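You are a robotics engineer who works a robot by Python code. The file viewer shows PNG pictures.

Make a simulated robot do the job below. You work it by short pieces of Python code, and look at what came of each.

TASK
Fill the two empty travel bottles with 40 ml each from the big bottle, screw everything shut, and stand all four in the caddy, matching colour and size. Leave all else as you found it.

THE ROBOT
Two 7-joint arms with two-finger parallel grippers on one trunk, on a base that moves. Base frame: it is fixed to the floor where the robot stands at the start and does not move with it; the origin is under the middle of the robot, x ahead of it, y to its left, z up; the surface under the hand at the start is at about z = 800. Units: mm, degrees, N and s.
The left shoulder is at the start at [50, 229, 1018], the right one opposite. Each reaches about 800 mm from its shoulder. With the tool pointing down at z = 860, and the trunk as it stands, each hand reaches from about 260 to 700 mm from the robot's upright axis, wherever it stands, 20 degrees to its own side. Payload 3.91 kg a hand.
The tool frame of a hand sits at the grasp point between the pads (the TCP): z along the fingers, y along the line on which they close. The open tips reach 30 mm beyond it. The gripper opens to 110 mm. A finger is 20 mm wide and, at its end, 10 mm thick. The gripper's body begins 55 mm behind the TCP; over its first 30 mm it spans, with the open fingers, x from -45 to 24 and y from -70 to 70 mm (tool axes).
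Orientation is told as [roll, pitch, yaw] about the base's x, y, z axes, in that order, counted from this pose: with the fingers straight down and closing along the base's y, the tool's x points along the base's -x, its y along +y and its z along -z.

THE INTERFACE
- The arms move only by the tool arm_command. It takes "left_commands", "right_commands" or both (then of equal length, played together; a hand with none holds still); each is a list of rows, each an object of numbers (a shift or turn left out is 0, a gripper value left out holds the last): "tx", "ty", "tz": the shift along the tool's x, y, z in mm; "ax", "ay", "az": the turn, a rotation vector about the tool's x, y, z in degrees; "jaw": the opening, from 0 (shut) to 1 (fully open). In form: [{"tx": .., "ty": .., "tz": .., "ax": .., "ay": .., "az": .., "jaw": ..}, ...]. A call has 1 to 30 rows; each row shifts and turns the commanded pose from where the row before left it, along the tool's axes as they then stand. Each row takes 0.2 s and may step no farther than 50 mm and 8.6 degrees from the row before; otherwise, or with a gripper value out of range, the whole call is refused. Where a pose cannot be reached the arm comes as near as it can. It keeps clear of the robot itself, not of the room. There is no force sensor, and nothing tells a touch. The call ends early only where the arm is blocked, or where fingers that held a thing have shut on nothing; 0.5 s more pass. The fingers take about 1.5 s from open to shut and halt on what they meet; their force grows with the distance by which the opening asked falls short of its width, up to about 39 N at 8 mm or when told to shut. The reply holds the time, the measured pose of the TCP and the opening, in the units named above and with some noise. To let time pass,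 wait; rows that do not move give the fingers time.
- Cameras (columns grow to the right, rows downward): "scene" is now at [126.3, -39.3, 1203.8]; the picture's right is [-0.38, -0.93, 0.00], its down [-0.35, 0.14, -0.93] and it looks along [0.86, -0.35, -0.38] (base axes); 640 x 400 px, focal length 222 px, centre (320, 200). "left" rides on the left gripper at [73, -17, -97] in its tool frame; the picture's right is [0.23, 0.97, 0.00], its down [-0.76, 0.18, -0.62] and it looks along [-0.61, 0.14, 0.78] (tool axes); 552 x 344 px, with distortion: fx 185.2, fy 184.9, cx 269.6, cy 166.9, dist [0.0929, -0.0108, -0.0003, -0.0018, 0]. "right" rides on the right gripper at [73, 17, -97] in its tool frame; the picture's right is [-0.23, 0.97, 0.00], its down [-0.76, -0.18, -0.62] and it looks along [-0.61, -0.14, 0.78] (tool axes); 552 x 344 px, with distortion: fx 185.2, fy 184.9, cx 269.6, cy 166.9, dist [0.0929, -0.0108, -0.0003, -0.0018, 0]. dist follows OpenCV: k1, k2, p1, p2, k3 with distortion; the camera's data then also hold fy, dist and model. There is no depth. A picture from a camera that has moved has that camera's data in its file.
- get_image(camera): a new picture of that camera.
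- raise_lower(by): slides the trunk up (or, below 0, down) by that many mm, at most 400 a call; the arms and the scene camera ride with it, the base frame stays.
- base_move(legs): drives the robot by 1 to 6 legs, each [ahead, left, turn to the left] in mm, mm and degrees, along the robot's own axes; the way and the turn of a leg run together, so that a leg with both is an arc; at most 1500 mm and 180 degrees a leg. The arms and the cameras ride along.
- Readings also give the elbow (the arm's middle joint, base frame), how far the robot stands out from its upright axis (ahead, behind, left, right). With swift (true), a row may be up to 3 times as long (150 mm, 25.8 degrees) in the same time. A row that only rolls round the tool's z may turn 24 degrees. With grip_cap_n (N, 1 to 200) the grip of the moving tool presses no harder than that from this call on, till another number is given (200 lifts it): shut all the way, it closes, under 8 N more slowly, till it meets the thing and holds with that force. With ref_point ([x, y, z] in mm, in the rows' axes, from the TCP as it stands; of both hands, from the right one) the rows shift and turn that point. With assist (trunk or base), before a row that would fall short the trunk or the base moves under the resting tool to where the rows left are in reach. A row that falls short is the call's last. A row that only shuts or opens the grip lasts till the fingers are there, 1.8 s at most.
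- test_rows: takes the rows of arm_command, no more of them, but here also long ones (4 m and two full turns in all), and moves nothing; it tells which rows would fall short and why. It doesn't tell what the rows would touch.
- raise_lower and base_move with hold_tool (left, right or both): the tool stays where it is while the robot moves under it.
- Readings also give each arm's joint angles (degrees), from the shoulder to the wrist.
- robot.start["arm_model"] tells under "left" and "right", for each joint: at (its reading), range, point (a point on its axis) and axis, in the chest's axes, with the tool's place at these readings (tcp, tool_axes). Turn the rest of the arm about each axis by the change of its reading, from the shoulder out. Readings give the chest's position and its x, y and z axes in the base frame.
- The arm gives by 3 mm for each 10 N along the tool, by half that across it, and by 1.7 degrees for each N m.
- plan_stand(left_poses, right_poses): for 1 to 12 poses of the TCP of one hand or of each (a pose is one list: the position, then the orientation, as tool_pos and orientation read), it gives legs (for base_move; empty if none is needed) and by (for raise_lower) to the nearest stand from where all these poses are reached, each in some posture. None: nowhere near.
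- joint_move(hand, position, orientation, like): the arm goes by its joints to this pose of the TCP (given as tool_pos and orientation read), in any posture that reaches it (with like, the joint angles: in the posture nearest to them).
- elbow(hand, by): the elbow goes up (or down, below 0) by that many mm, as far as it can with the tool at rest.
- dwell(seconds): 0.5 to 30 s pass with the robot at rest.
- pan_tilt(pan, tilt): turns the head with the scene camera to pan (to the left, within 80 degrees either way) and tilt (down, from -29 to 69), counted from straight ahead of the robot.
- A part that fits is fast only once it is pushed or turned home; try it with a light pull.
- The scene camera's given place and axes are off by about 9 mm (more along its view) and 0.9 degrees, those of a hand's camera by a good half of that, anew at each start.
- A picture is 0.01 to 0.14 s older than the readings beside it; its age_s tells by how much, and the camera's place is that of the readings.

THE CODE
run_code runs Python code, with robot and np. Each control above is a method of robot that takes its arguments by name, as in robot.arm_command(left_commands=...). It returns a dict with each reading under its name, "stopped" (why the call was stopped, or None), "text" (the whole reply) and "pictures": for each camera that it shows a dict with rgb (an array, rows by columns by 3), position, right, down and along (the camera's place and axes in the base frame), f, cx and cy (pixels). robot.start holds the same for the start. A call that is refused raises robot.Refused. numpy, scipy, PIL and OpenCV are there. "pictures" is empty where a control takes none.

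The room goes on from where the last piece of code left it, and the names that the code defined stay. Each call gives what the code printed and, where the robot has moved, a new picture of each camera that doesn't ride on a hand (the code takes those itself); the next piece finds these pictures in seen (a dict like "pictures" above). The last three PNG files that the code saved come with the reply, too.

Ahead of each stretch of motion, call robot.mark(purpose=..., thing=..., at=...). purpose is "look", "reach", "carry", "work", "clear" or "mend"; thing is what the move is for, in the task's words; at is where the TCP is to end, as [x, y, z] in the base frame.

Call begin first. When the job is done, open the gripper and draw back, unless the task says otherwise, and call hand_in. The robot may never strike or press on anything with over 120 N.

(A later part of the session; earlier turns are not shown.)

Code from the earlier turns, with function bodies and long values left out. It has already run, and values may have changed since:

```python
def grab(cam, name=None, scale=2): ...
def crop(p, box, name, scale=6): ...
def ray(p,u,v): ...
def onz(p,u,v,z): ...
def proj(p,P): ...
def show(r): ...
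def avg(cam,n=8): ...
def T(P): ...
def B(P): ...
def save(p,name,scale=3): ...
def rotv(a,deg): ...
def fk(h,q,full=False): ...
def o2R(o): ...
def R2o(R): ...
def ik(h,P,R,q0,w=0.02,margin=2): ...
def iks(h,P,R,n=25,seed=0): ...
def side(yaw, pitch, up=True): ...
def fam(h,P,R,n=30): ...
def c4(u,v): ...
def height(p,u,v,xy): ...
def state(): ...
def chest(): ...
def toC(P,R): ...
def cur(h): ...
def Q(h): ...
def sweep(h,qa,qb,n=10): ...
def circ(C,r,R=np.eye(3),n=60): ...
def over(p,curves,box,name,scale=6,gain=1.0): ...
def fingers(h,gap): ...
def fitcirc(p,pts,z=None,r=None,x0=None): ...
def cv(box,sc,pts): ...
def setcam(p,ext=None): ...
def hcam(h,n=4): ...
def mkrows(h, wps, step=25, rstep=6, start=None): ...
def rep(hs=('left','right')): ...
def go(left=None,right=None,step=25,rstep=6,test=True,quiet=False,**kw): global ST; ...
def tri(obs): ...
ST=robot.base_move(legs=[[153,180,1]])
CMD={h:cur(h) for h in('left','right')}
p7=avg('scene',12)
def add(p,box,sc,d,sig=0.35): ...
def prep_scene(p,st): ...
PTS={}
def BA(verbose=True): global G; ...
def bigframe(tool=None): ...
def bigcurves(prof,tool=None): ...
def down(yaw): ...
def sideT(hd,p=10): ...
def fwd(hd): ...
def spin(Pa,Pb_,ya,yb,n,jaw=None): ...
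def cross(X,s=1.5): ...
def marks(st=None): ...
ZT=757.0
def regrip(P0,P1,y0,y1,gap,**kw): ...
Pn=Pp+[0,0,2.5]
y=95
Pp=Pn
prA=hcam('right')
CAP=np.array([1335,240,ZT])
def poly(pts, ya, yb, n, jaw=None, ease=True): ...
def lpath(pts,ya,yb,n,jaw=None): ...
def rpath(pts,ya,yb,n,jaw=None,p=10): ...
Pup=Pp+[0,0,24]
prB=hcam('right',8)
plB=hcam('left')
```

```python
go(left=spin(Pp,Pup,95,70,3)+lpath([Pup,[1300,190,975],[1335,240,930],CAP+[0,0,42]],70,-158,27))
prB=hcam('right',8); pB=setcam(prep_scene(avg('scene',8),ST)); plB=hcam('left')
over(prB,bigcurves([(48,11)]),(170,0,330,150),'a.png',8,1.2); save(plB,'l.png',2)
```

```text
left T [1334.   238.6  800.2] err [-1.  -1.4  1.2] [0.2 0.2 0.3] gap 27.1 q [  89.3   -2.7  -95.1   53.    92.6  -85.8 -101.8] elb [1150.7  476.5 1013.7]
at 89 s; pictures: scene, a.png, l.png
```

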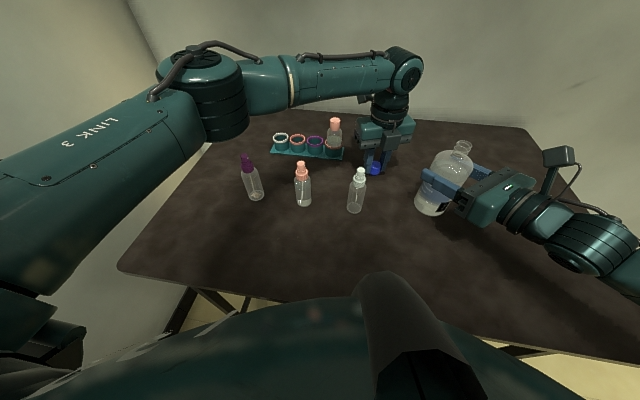

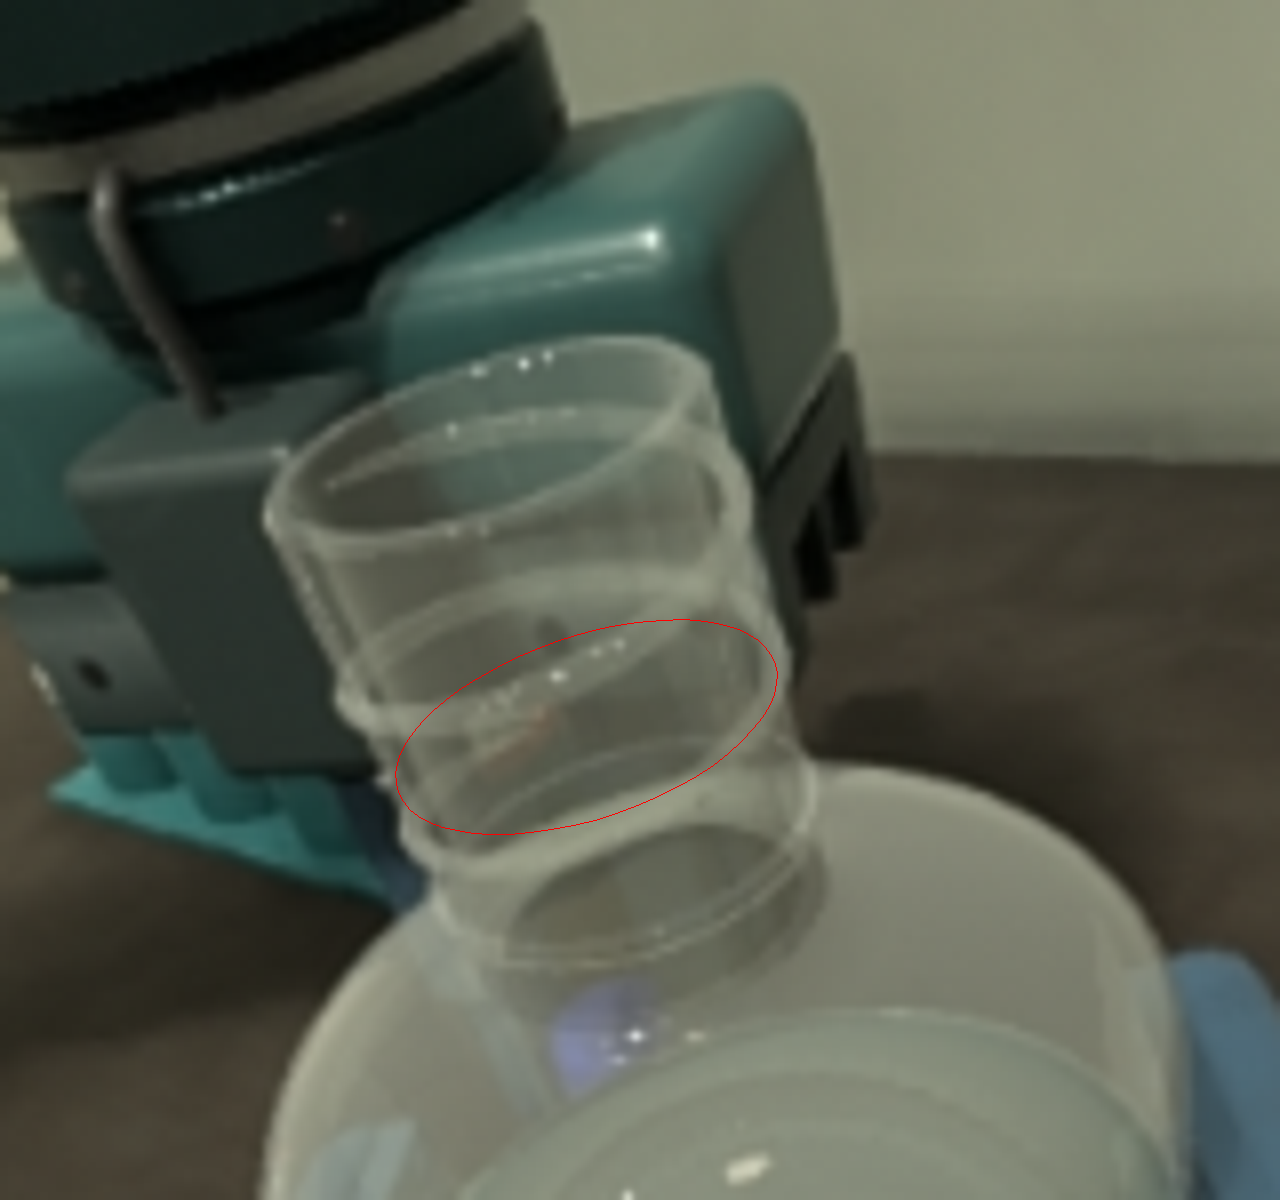

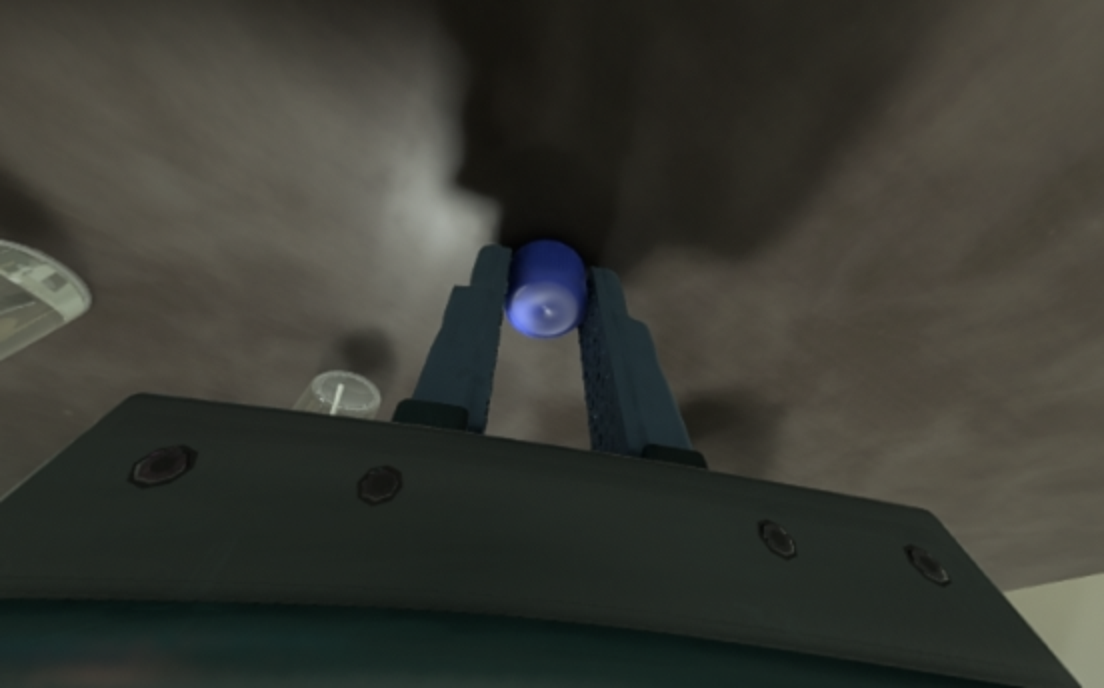

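```python
go(left=[(B(CAP+[0,0,32.3]),None,None,3)])
def tcurves(xy,prof): return [circ(B([xy[0],xy[1],ZT+z]),r_) for z,r_ in prof]
WH=T(PTS['Twh']); PE=T(PTS['Tpe']); PU=T(PTS['Tpu'])
pf=[(111.6,7),(88,12),(75,12),(65,16.5),(2,16.5)]
over(prB,tcurves(WH,pf)+tcurves(PE,pf[:3])+tcurves(PU,[(z+3,r_) for z,r_ in pf[:3]]),(30,60,210,210),'a.png',8,1.2)
over(p7,tcurves(WH,pf)+tcurves(PE,pf)+tcurves(PU,[(z+3,r_) for z,r_ in pf[:3]]+[(2,17.5)]),(230,145,380,220),'b.png',11,1.2)
```

```text
left T [1335.3  240.2  791.7] err [0.3 0.2 2.4] [0.2 0.2 0.3] gap 27.1 q [  88.4   -2.7  -95.3   52.9   92.   -85.1 -101.9] elb [1151.1  476.7 1005.5]
at 91 s; pictures: scene, a.png, b.png
```

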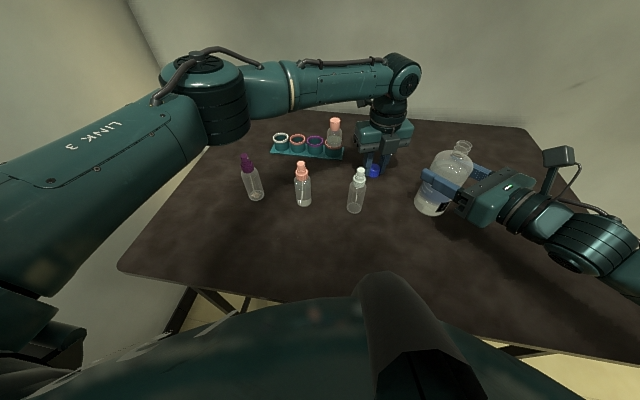

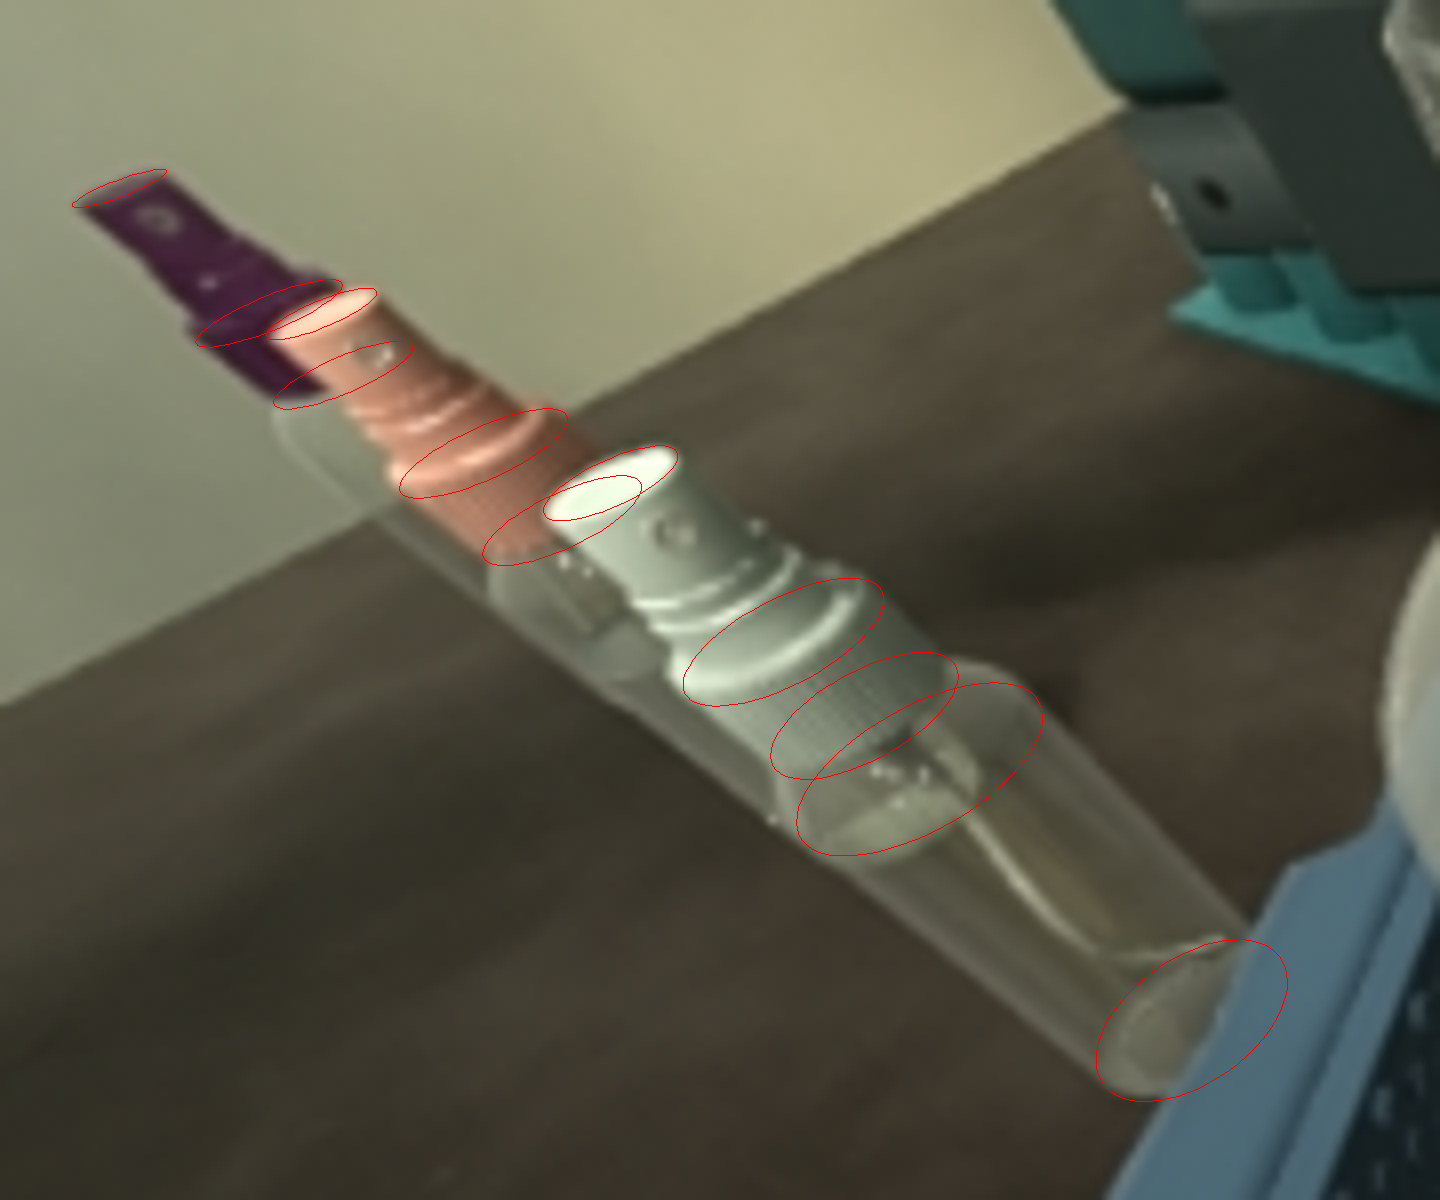

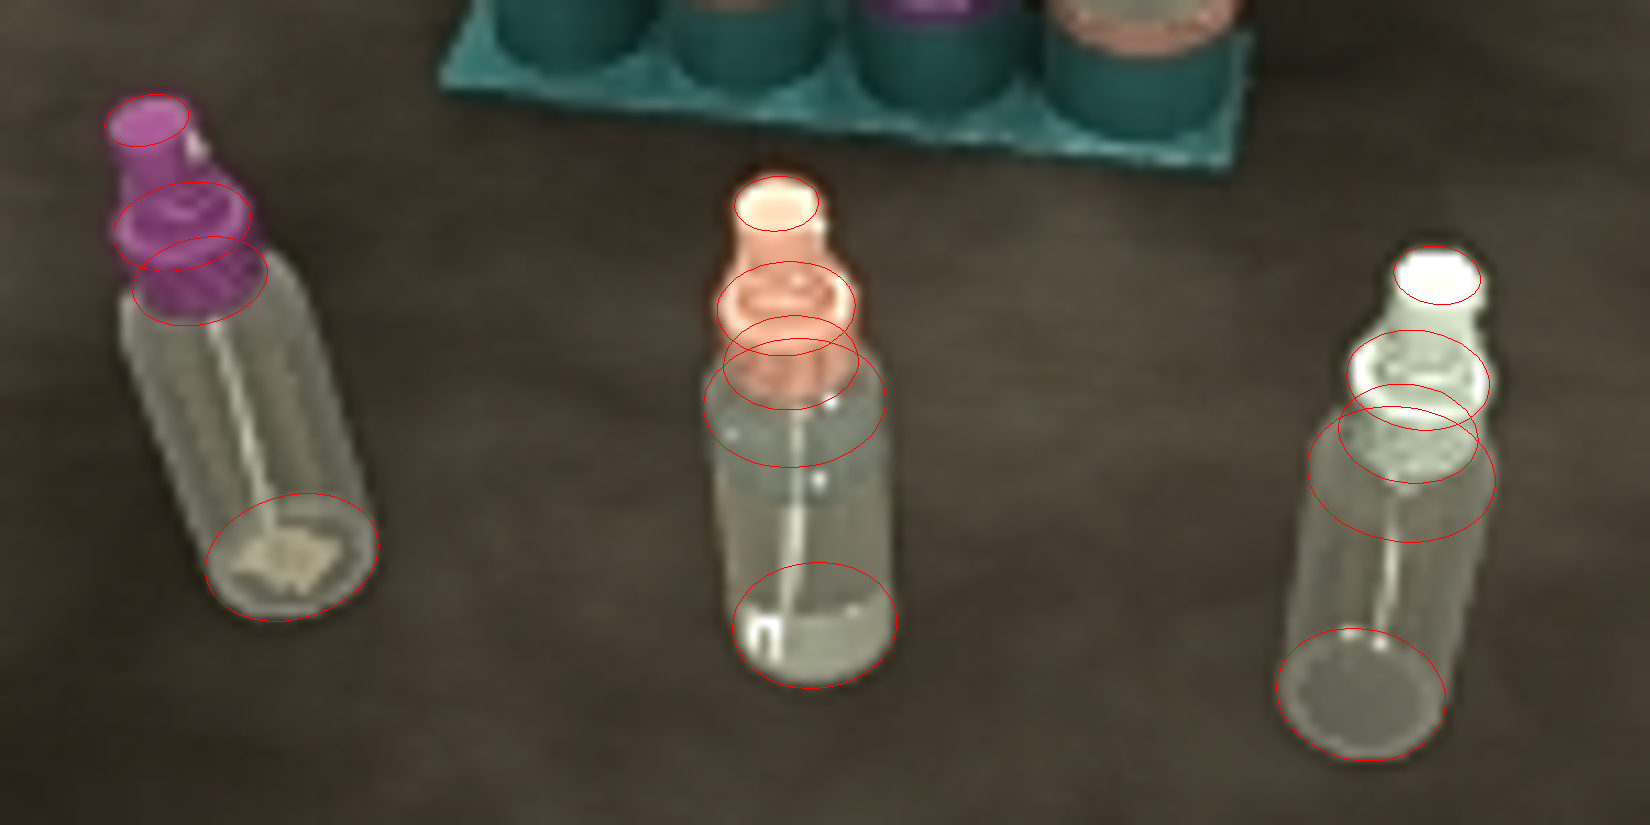

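```python
CAPPOSE=cur('left'); BIGPOSE=cur('right')
def lft(hd): return fwd(hd+90)
P0=T(CMD['right'][0]); BIGC=T(BIGPOSE[0])+5.8*fwd(40); BIGC[2]=ZT
HW=np.array([WH[0],WH[1],ZT+45])-8*fwd(40)
robot.mark(purpose='clear',thing='big bottle and its cap',at=B(P0-70*fwd(40)).tolist())
go(left=[(CMD['left'][0],None,44,1)],right=[(B(P0),None,82,1)],quiet=True)
robot.mark(purpose='reach',thing='white travel bottle',at=B(HW).tolist())
L0=T(CMD['left'][0])
rp=rpath([P0,P0-85*fwd(40)+[0,0,2],P0-80*fwd(40)+115*lft(40)+[0,0,-15],HW-75*fwd(40)+[0,0,8],HW-35*fwd(40)+[0,0,2]],40,40,18)
rp=[(w[0],w[1],62 if i>9 else None,1) for i,w in enumerate(rp)]
for i,w in enumerate(rp):
    X=T(w[0]); g=41
    tips=[X+30*fwd(40)+s*lft(40) for s in(g,g+12,-g,-g-12)]
    print(round(min(np.linalg.norm((t-BIGC)[:2]) for t in tips)-32),end=' ')
go(left=lpath([L0,L0+[0,0,130],[1290,255,940],[WH[0],WH[1],940],[WH[0],WH[1],925]],-158,-222,18),right=rp)
pr10=hcam('right',8); pl10=hcam('left',8)
over(pr10,tcurves(WH,pf),(0,0,400,260),'a.png',4,1.2); over(pl10,cross(PTS['Twh']),(100,0,450,220),'b.png',4,1.0)
```

```text
11 9 11 17 24 27 28 29 32 38 43 47 50 56 62 69 74 79 TEST 0 right hand would fall short: row 8, 9, 10 (row 8: joint 4 at its end (1 is at the shoulder); short by 6.0 mm and 0.0 degrees; another posture of the arm reaches the last pose; with assist the robot looks for a place from which the rows are in reach)
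at 91 s; pictures: scene, a.png, b.png
```

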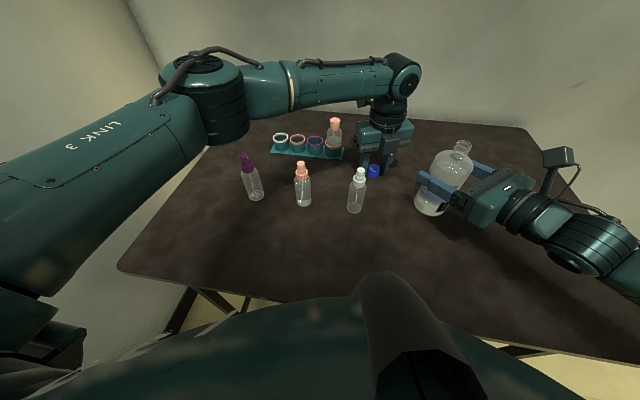

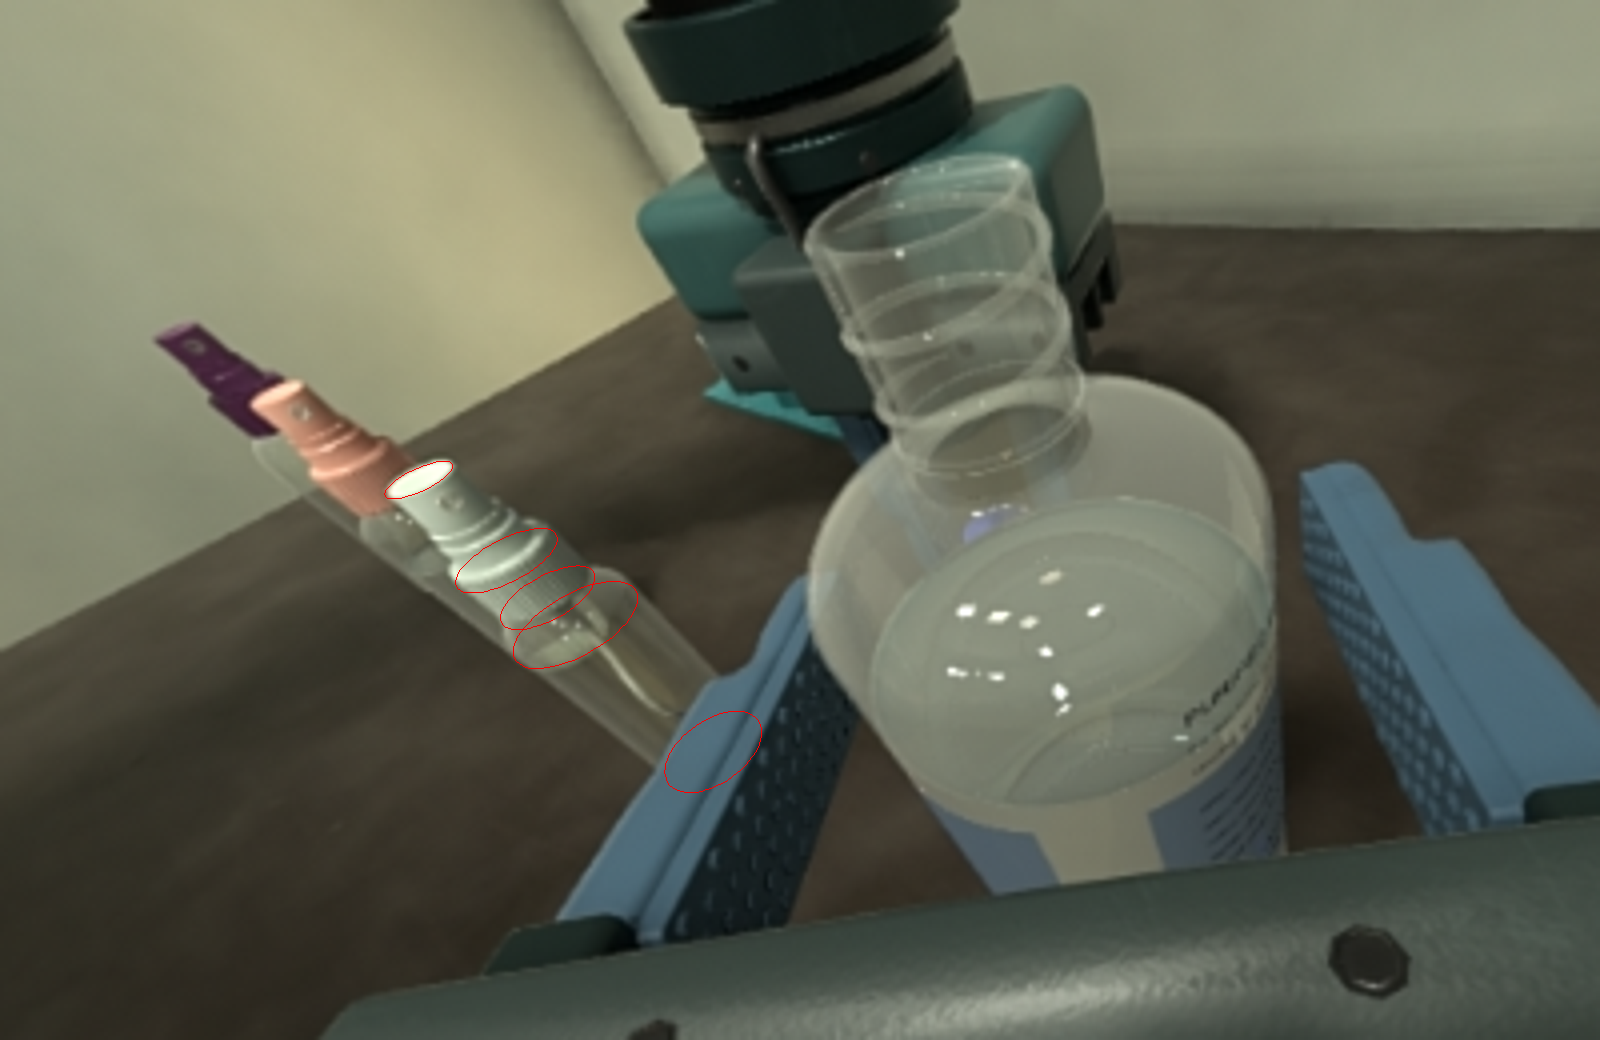

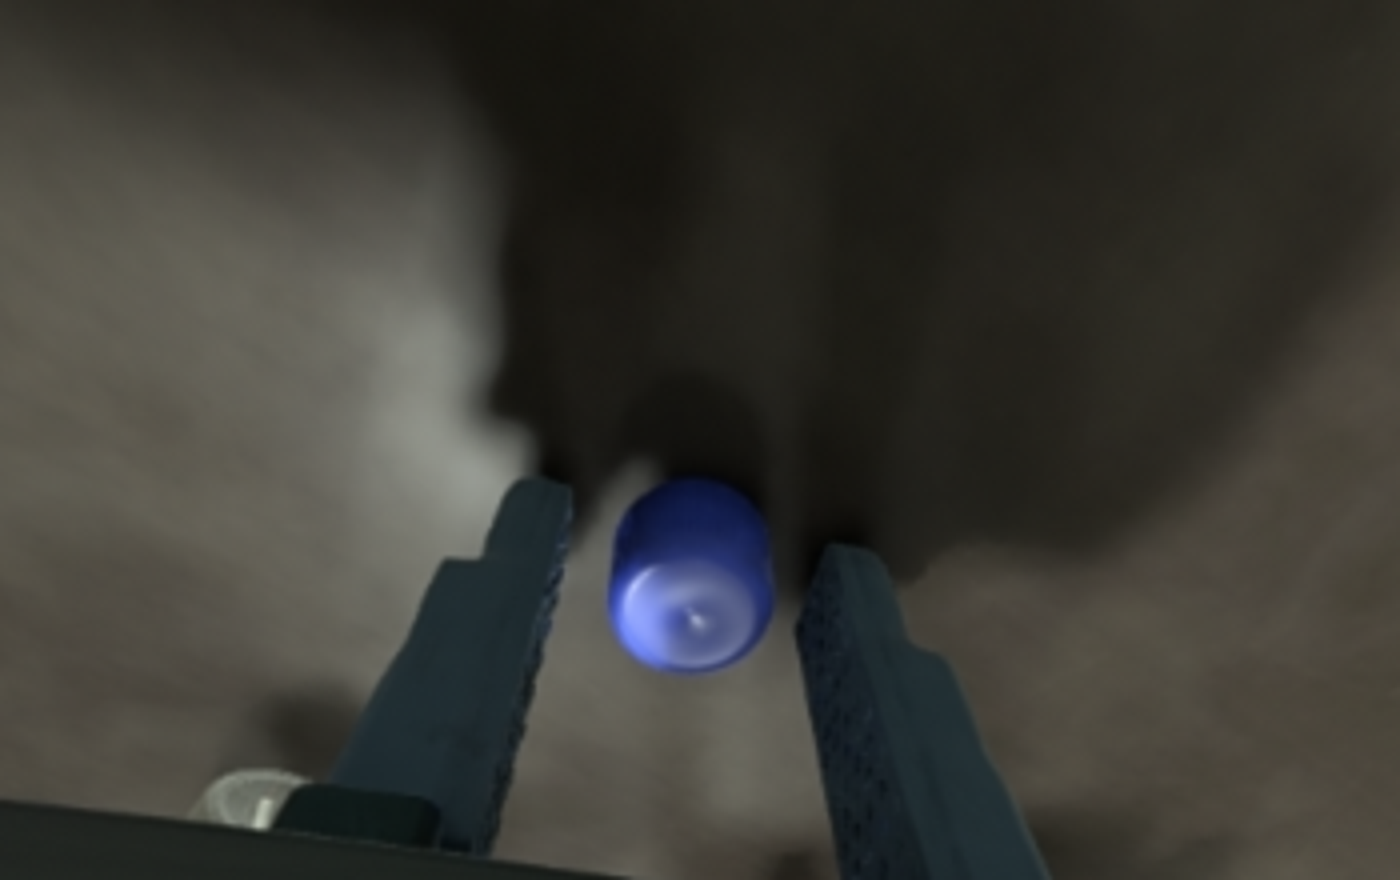

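```python
def boxpts(x,y,z,st=6):
    g=[np.linspace(a,b,max(2,int((b-a)/st)+1)) for a,b in(x,y,z)]
    return np.array(np.meshgrid(*g)).reshape(3,-1).T
def handpts(h,gap):
    g=gap/2; s=1 if h=='right' else -1
    L=[boxpts((-10,10),(g,g+10),(5,30)),boxpts((-10,10),(-g-10,-g),(5,30)),boxpts((-11,11),(g,g+17),(-55,5)),boxpts((-11,11),(-g-17,-g),(-55,5)),
       boxpts((-26,26),(-60,60),(-105,-55)),boxpts((-46,-26),(-25,25),(-100,-55)),boxpts((58,108),(s*20-20,s*20+20),(-135,-85))]
    L+=[circ([0,0,z],48,n=24) for z in range(-235,-100,15)]
    return np.vstack(L)
def clear(h,wps,gap,cyl):
    out={k:1e9 for k in cyl}; out['table']=1e9; R=CMD[h][1]
    for w in wps:
        if len(w)>2 and w[2]: gap=w[2]
        R=w[1] if w[1] is not None else R
        X=T(handpts(h,gap)@R.T+w[0]); out['table']=min(out['table'],X[:,2].min()-ZT)
        for k,(c_,r_,hh) in cyl.items():
            d=np.hypot(np.maximum(np.linalg.norm(X[:,:2]-c_[:2],axis=1)-r_,0),np.maximum(X[:,2]-ZT-hh,0)); out[k]=min(out[k],d.min())
    return {k:round(float(v)) for k,v in out.items()}
CYL=dict(big=(BIGC,32,162),white=(WH,16.5,112),peach=(PE,16.5,112),purple=(PU,17.5,115),flip=(T(PTS['Tcap']),20,100),cap=(CAP,14,21))
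HW=np.array([WH[0],WH[1],ZT+45])-8*fwd(50)
rp=rpath([P0,P0-85*fwd(40)+[0,0,-25],P0-75*fwd(40)+110*lft(40)+[0,0,-42],HW-70*fwd(50)+[0,0,5],HW-35*fwd(50)+[0,0,2]],40,40,18)
rp=[(w[0],sideT(np.interp(i,[3,11],[40,50])),62 if i>9 else None,1) for i,w in enumerate(rp)]
lp=lpath([L0,L0+[0,0,130],[1290,255,940],[WH[0],WH[1],940],[WH[0],WH[1],925]],-158,-222,18)
cr,cl=clear('right',rp,82,CYL),clear('left',lp,44,CYL); print(cr,cl)
if min(cr.values())>=6 and min(cl.values())>=6 and go(left=lp,right=rp):
    pr10=hcam('right',8); pl10=hcam('left',8)
    over(pr10,tcurves(WH,pf),(0,0,400,260),'a.png',4,1.2); over(pl10,cross(PTS['Twh']),(100,0,450,220),'b.png',4,1.0)
```

```text
{'big': 9, 'white': 17, 'peach': 83, 'purple': 188, 'flip': 167, 'cap': 82, 'table': 11} {'big': 51, 'white': 27, 'peach': 69, 'purple': 174, 'flip': 34, 'cap': 8, 'table': 10}
left T [1217.5  276.9  926.2] err [-0.7 -1.3  1.2] [-0.1 -0.1 -0.1] gap 44.0 q [  99.4   13.9  -84.1   91.9   99.4  -97.8 -142.7] elb [1141.5  566.7 1073. ]
right T [1191.9  247.2  805.3] err [1.3 2.  1.3] [-0.  -0.  -0.1] gap 62.0 q [  17.    44.6  -50.6  129.2   10.6  -23.1 -149.2] elb [ 921.6 -153.6  801.8]
at 95 s; pictures: scene, a.png, b.png
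```

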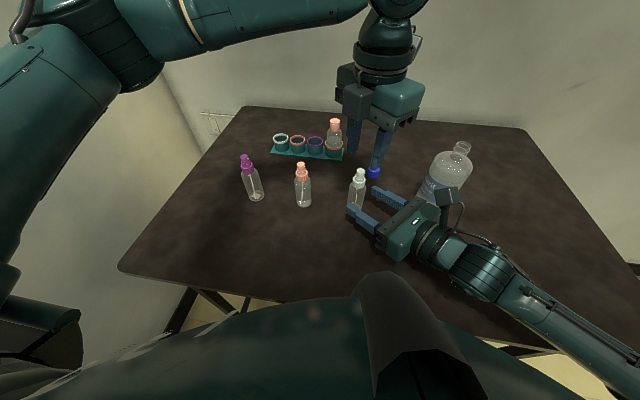

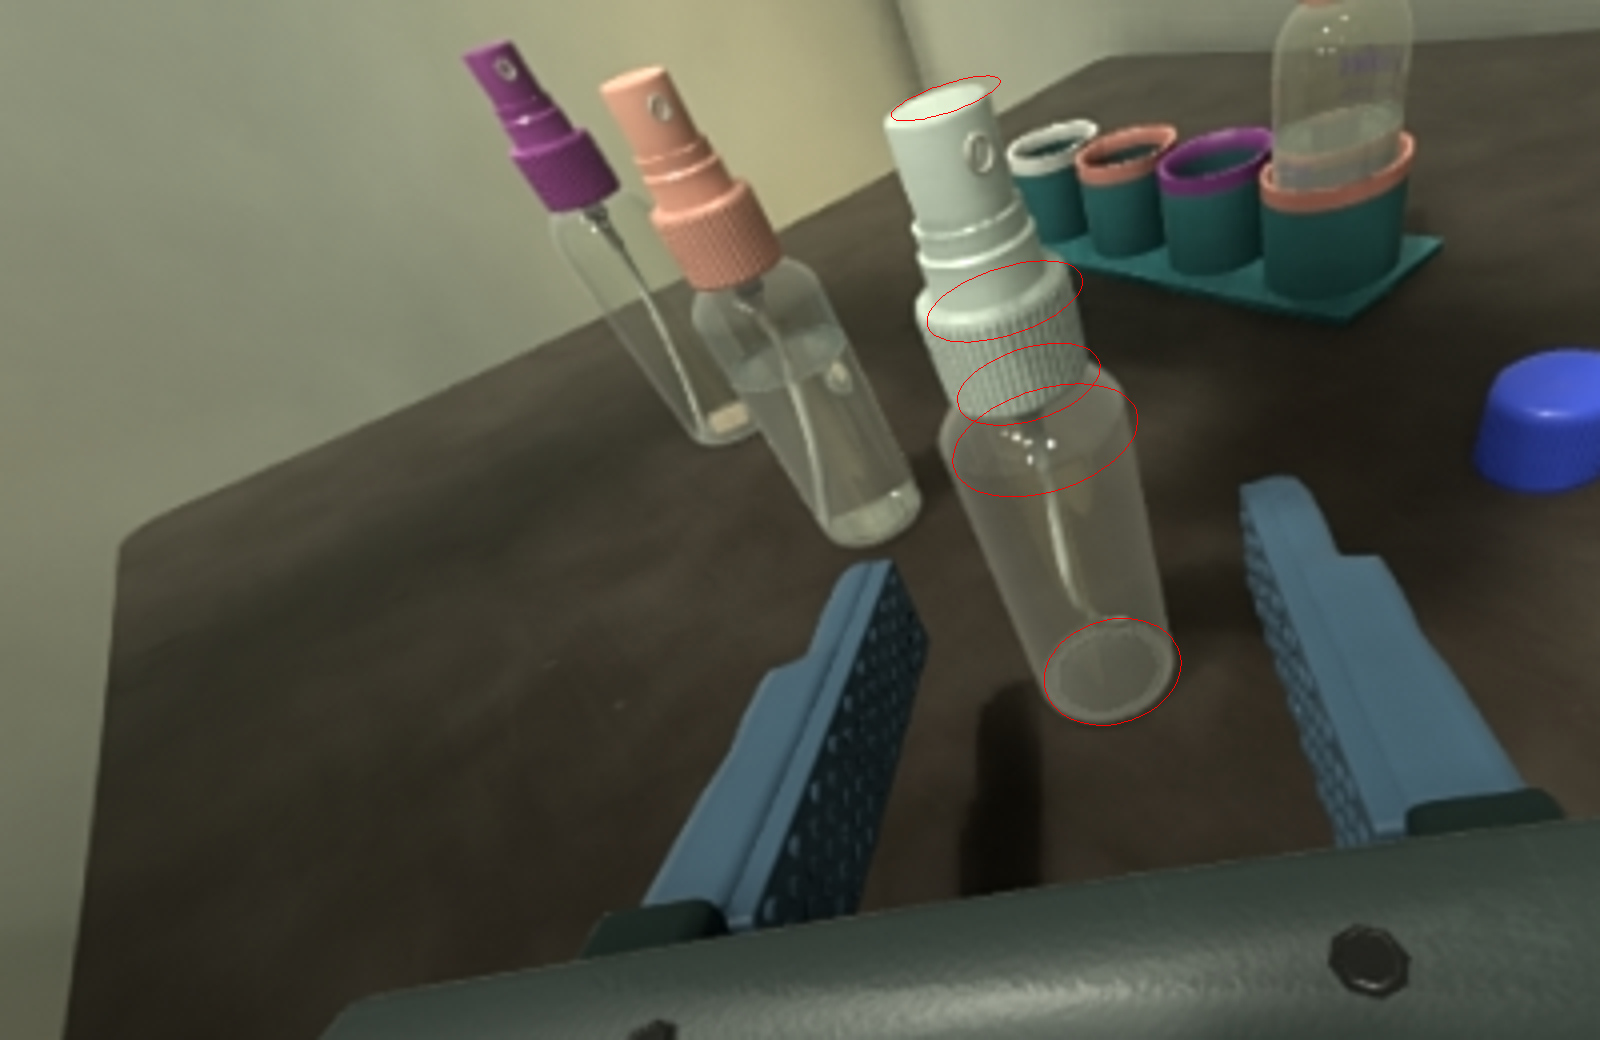

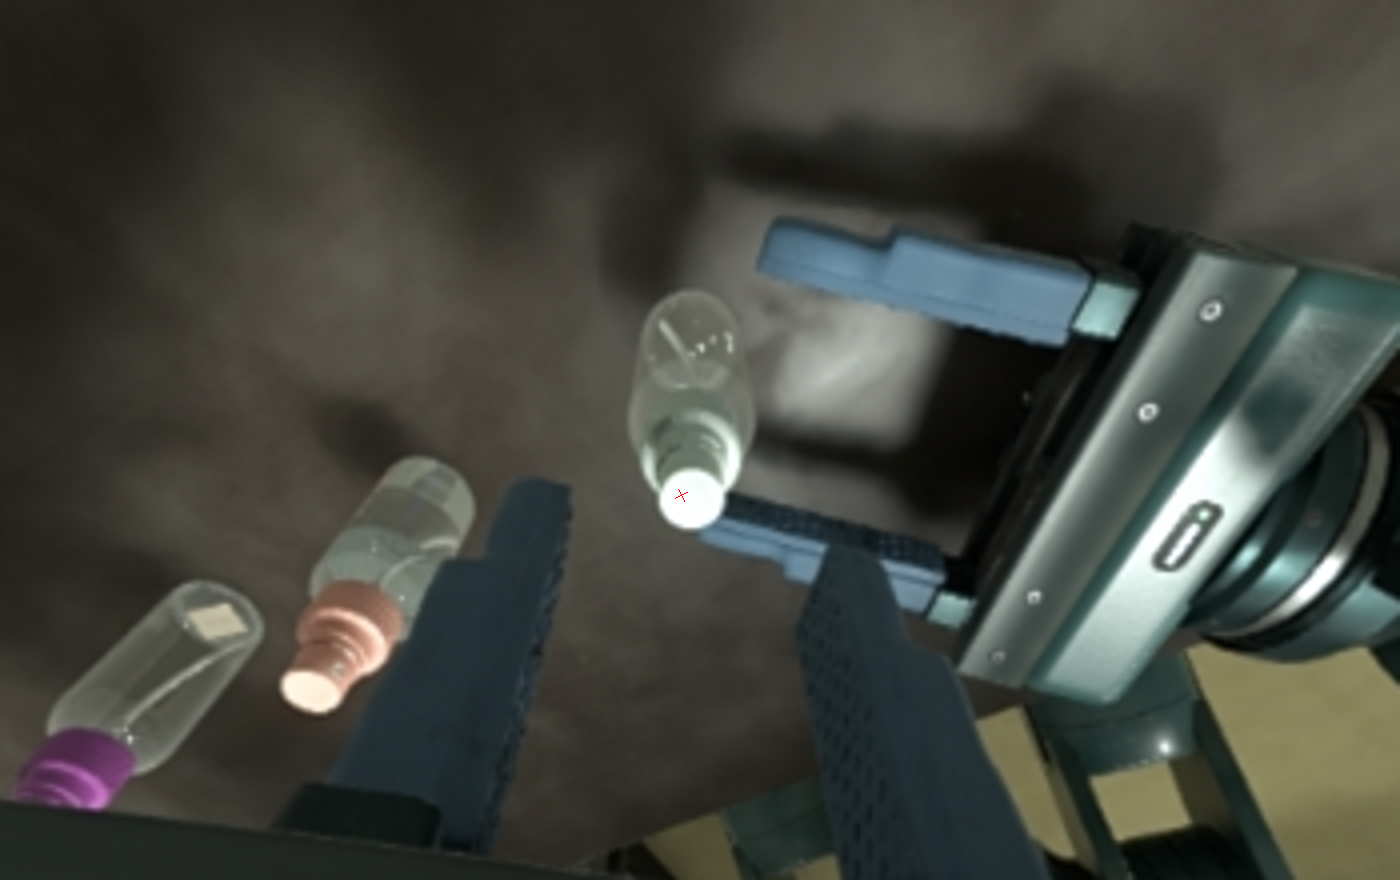

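```python
ST=robot.elbow(hand='right',by=170); print(ST['stopped']); rep()
print([l for l in ST['text'].split('\n') if 'allow' in l or 'chest pos' in l])
add(pr10,(0,0),4,dict(Twh=(937,104),Tpe=(632,79),Tpu=(487,49),Bwh=(1110,668),Rwh=(1053,145),Rpe=(1127,148),Rpu=(1217,153),Cfr=(1347,316)))
add(pl10,(100,0),4,{'Twh':(692,498),'Tpe':(311,691),'Bpu':(217,619),'right:s2':(1210,310),'right:s1':(1148,411),'right:s-1':(1034,597),'right:s-2':(997,657)})
import inspect
pr11=hcam('right',8)
def rel(p,u,v,z):
    X=onz(p,u,v,z); return T(X)
print(rel(pr10,937/4,104/4,868.6),rel(pr10,1110/4,668/4,759.4),rel(pl10,100+692/4,498/4,868.6))
print(T(tri([(pr10,937/4,104/4),(pl10,100+692/4,498/4)])[0]))
over(pr11,tcurves(WH,pf),(0,0,400,260),'a.png',4,1.2)
```

```text
None
left T [1217.5  276.9  926.4] err [-0.7 -1.3  1.4] [ 0.1 -0.1  0.1] gap 44.0 q [  99.5   13.9  -84.    91.9   99.5  -97.9 -142.7] elb [1144.1  563.6 1071. ]
right T [1192.1  247.   805.4] err [1.5 1.7 1.4] [-0. -0.  0.] gap 62.0 q [  79.4   48.3 -120.7  129.2  -45.4  -40.1  -64.7] elb [1053.  -169.   966.4]
['chest position: [-674.7, -502.5, 1018.6]']
[1216.4  277.6  868.6] [1218.   278.4  759.4] [1216.9  276.4  868.6]
[1216.4  276.7  868.5]
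at 98 s; pictures: scene, a.png
```

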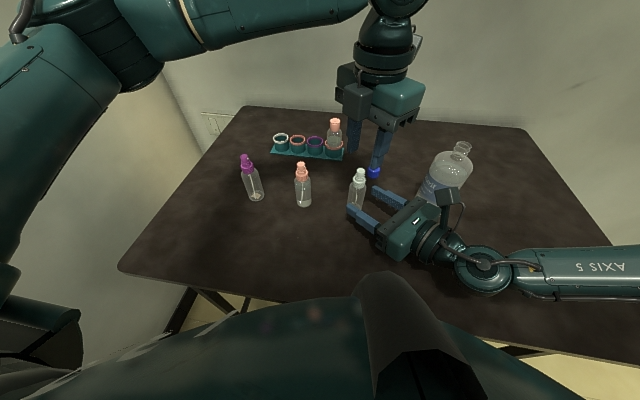

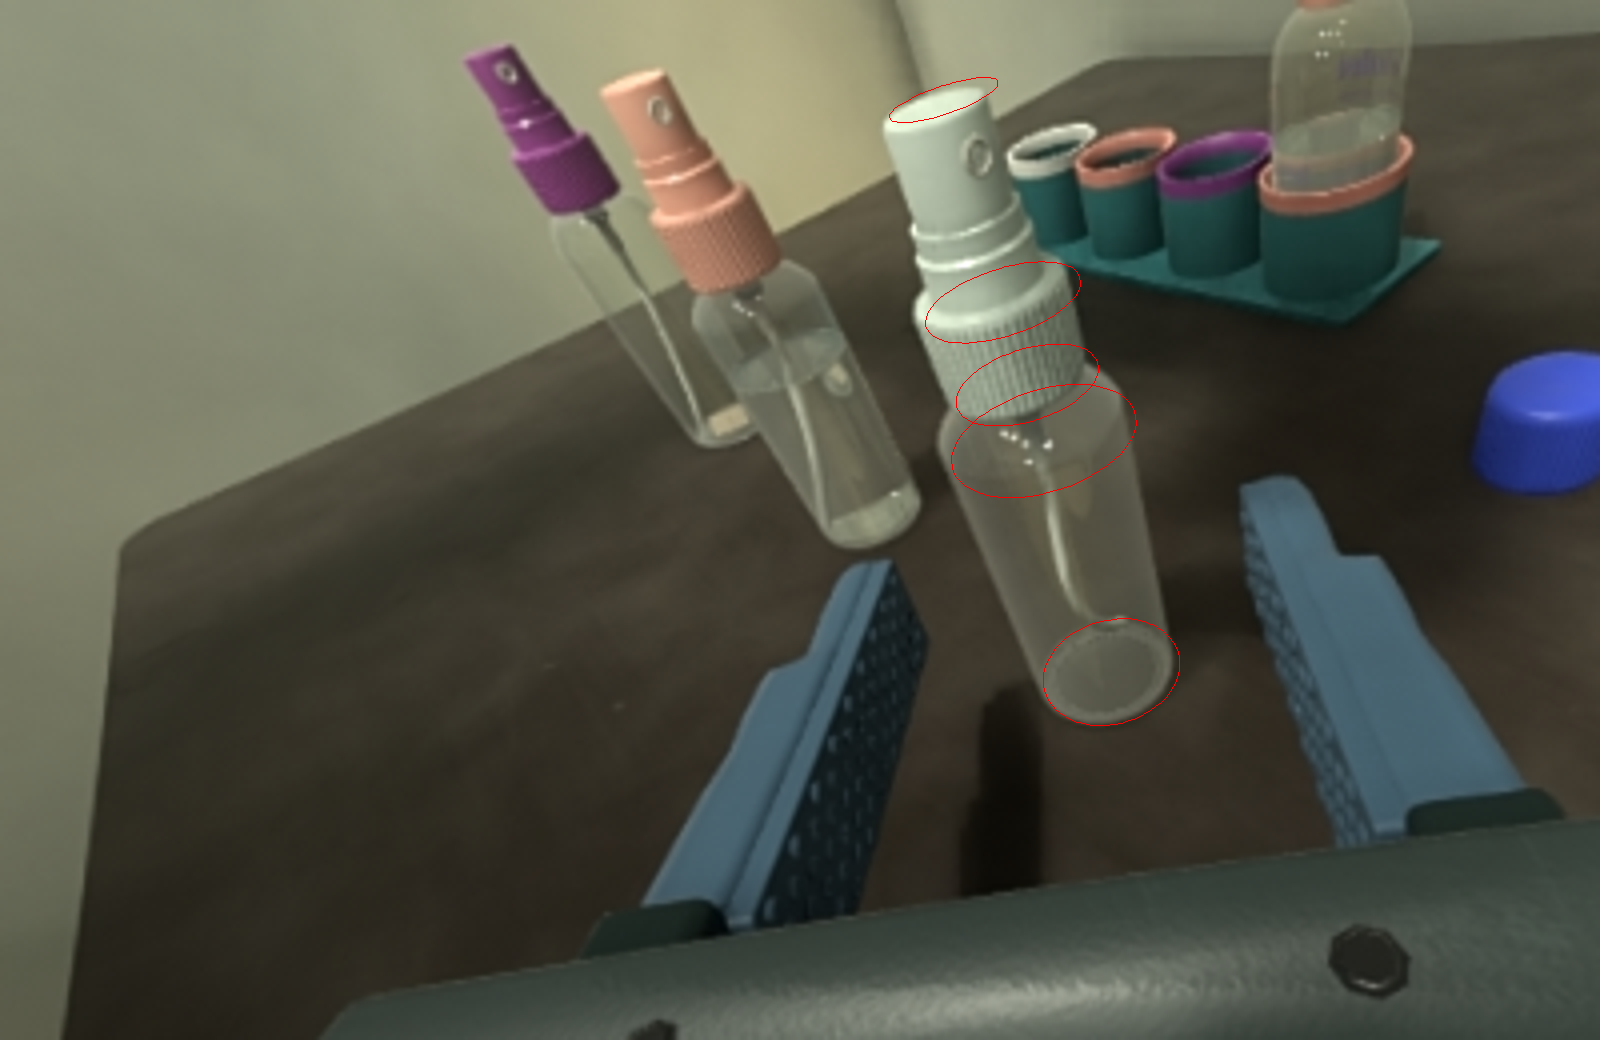

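```python
WH=np.array([1217,277.7,868.6])
HW=np.array([WH[0],WH[1],ZT+45])-8*fwd(50)-[1.4,1.2,0.5]
CW=np.array([WH[0]+0.3,WH[1]+0.5,863.3])
go(right=[(B(HW-6*fwd(50)),None,50,2),(B(HW),None,None,2)],left=spin(T(CMD['left'][0]),CW+[0,0,45],-222,-230,4))
go(right=[(B(HW),None,0,1)])
pr12=hcam('right',8); pl12=hcam('left',8); WPOSE=cur('right')
over(pr12,tcurves(WH,pf),(130,0,400,240),'a.png',5,1.2); over(pl12,cross(B(WH)),(100,0,450,220),'b.png',4,1.0)
```

```text
left T [1216.3  278.2  909.8] err [-1.   0.   1.5] [ 0.1 -0.1  0. ] gap 44.0 q [  97.6   14.1  -84.6   93.    97.7  -96.8 -150.1] elb [1143.9  567.8 1061.3]
right T [1211.6  270.5  802. ] err [1.2 0.1 0.5] [-0. -0.  0.] gap 50.0 q [  80.    42.1 -119.4  124.3  -42.   -41.   -64.3] elb [1073.4 -142.7  967.2]
right T [1211.6  270.5  802.1] err [1.2 0.1 0.6] [-0.  0. -0.] gap 31.2 q [  79.9   42.1 -119.4  124.4  -42.   -41.   -64.3] elb [1073.4 -142.7  967.2]
at 100 s; pictures: scene, a.png, b.png
```

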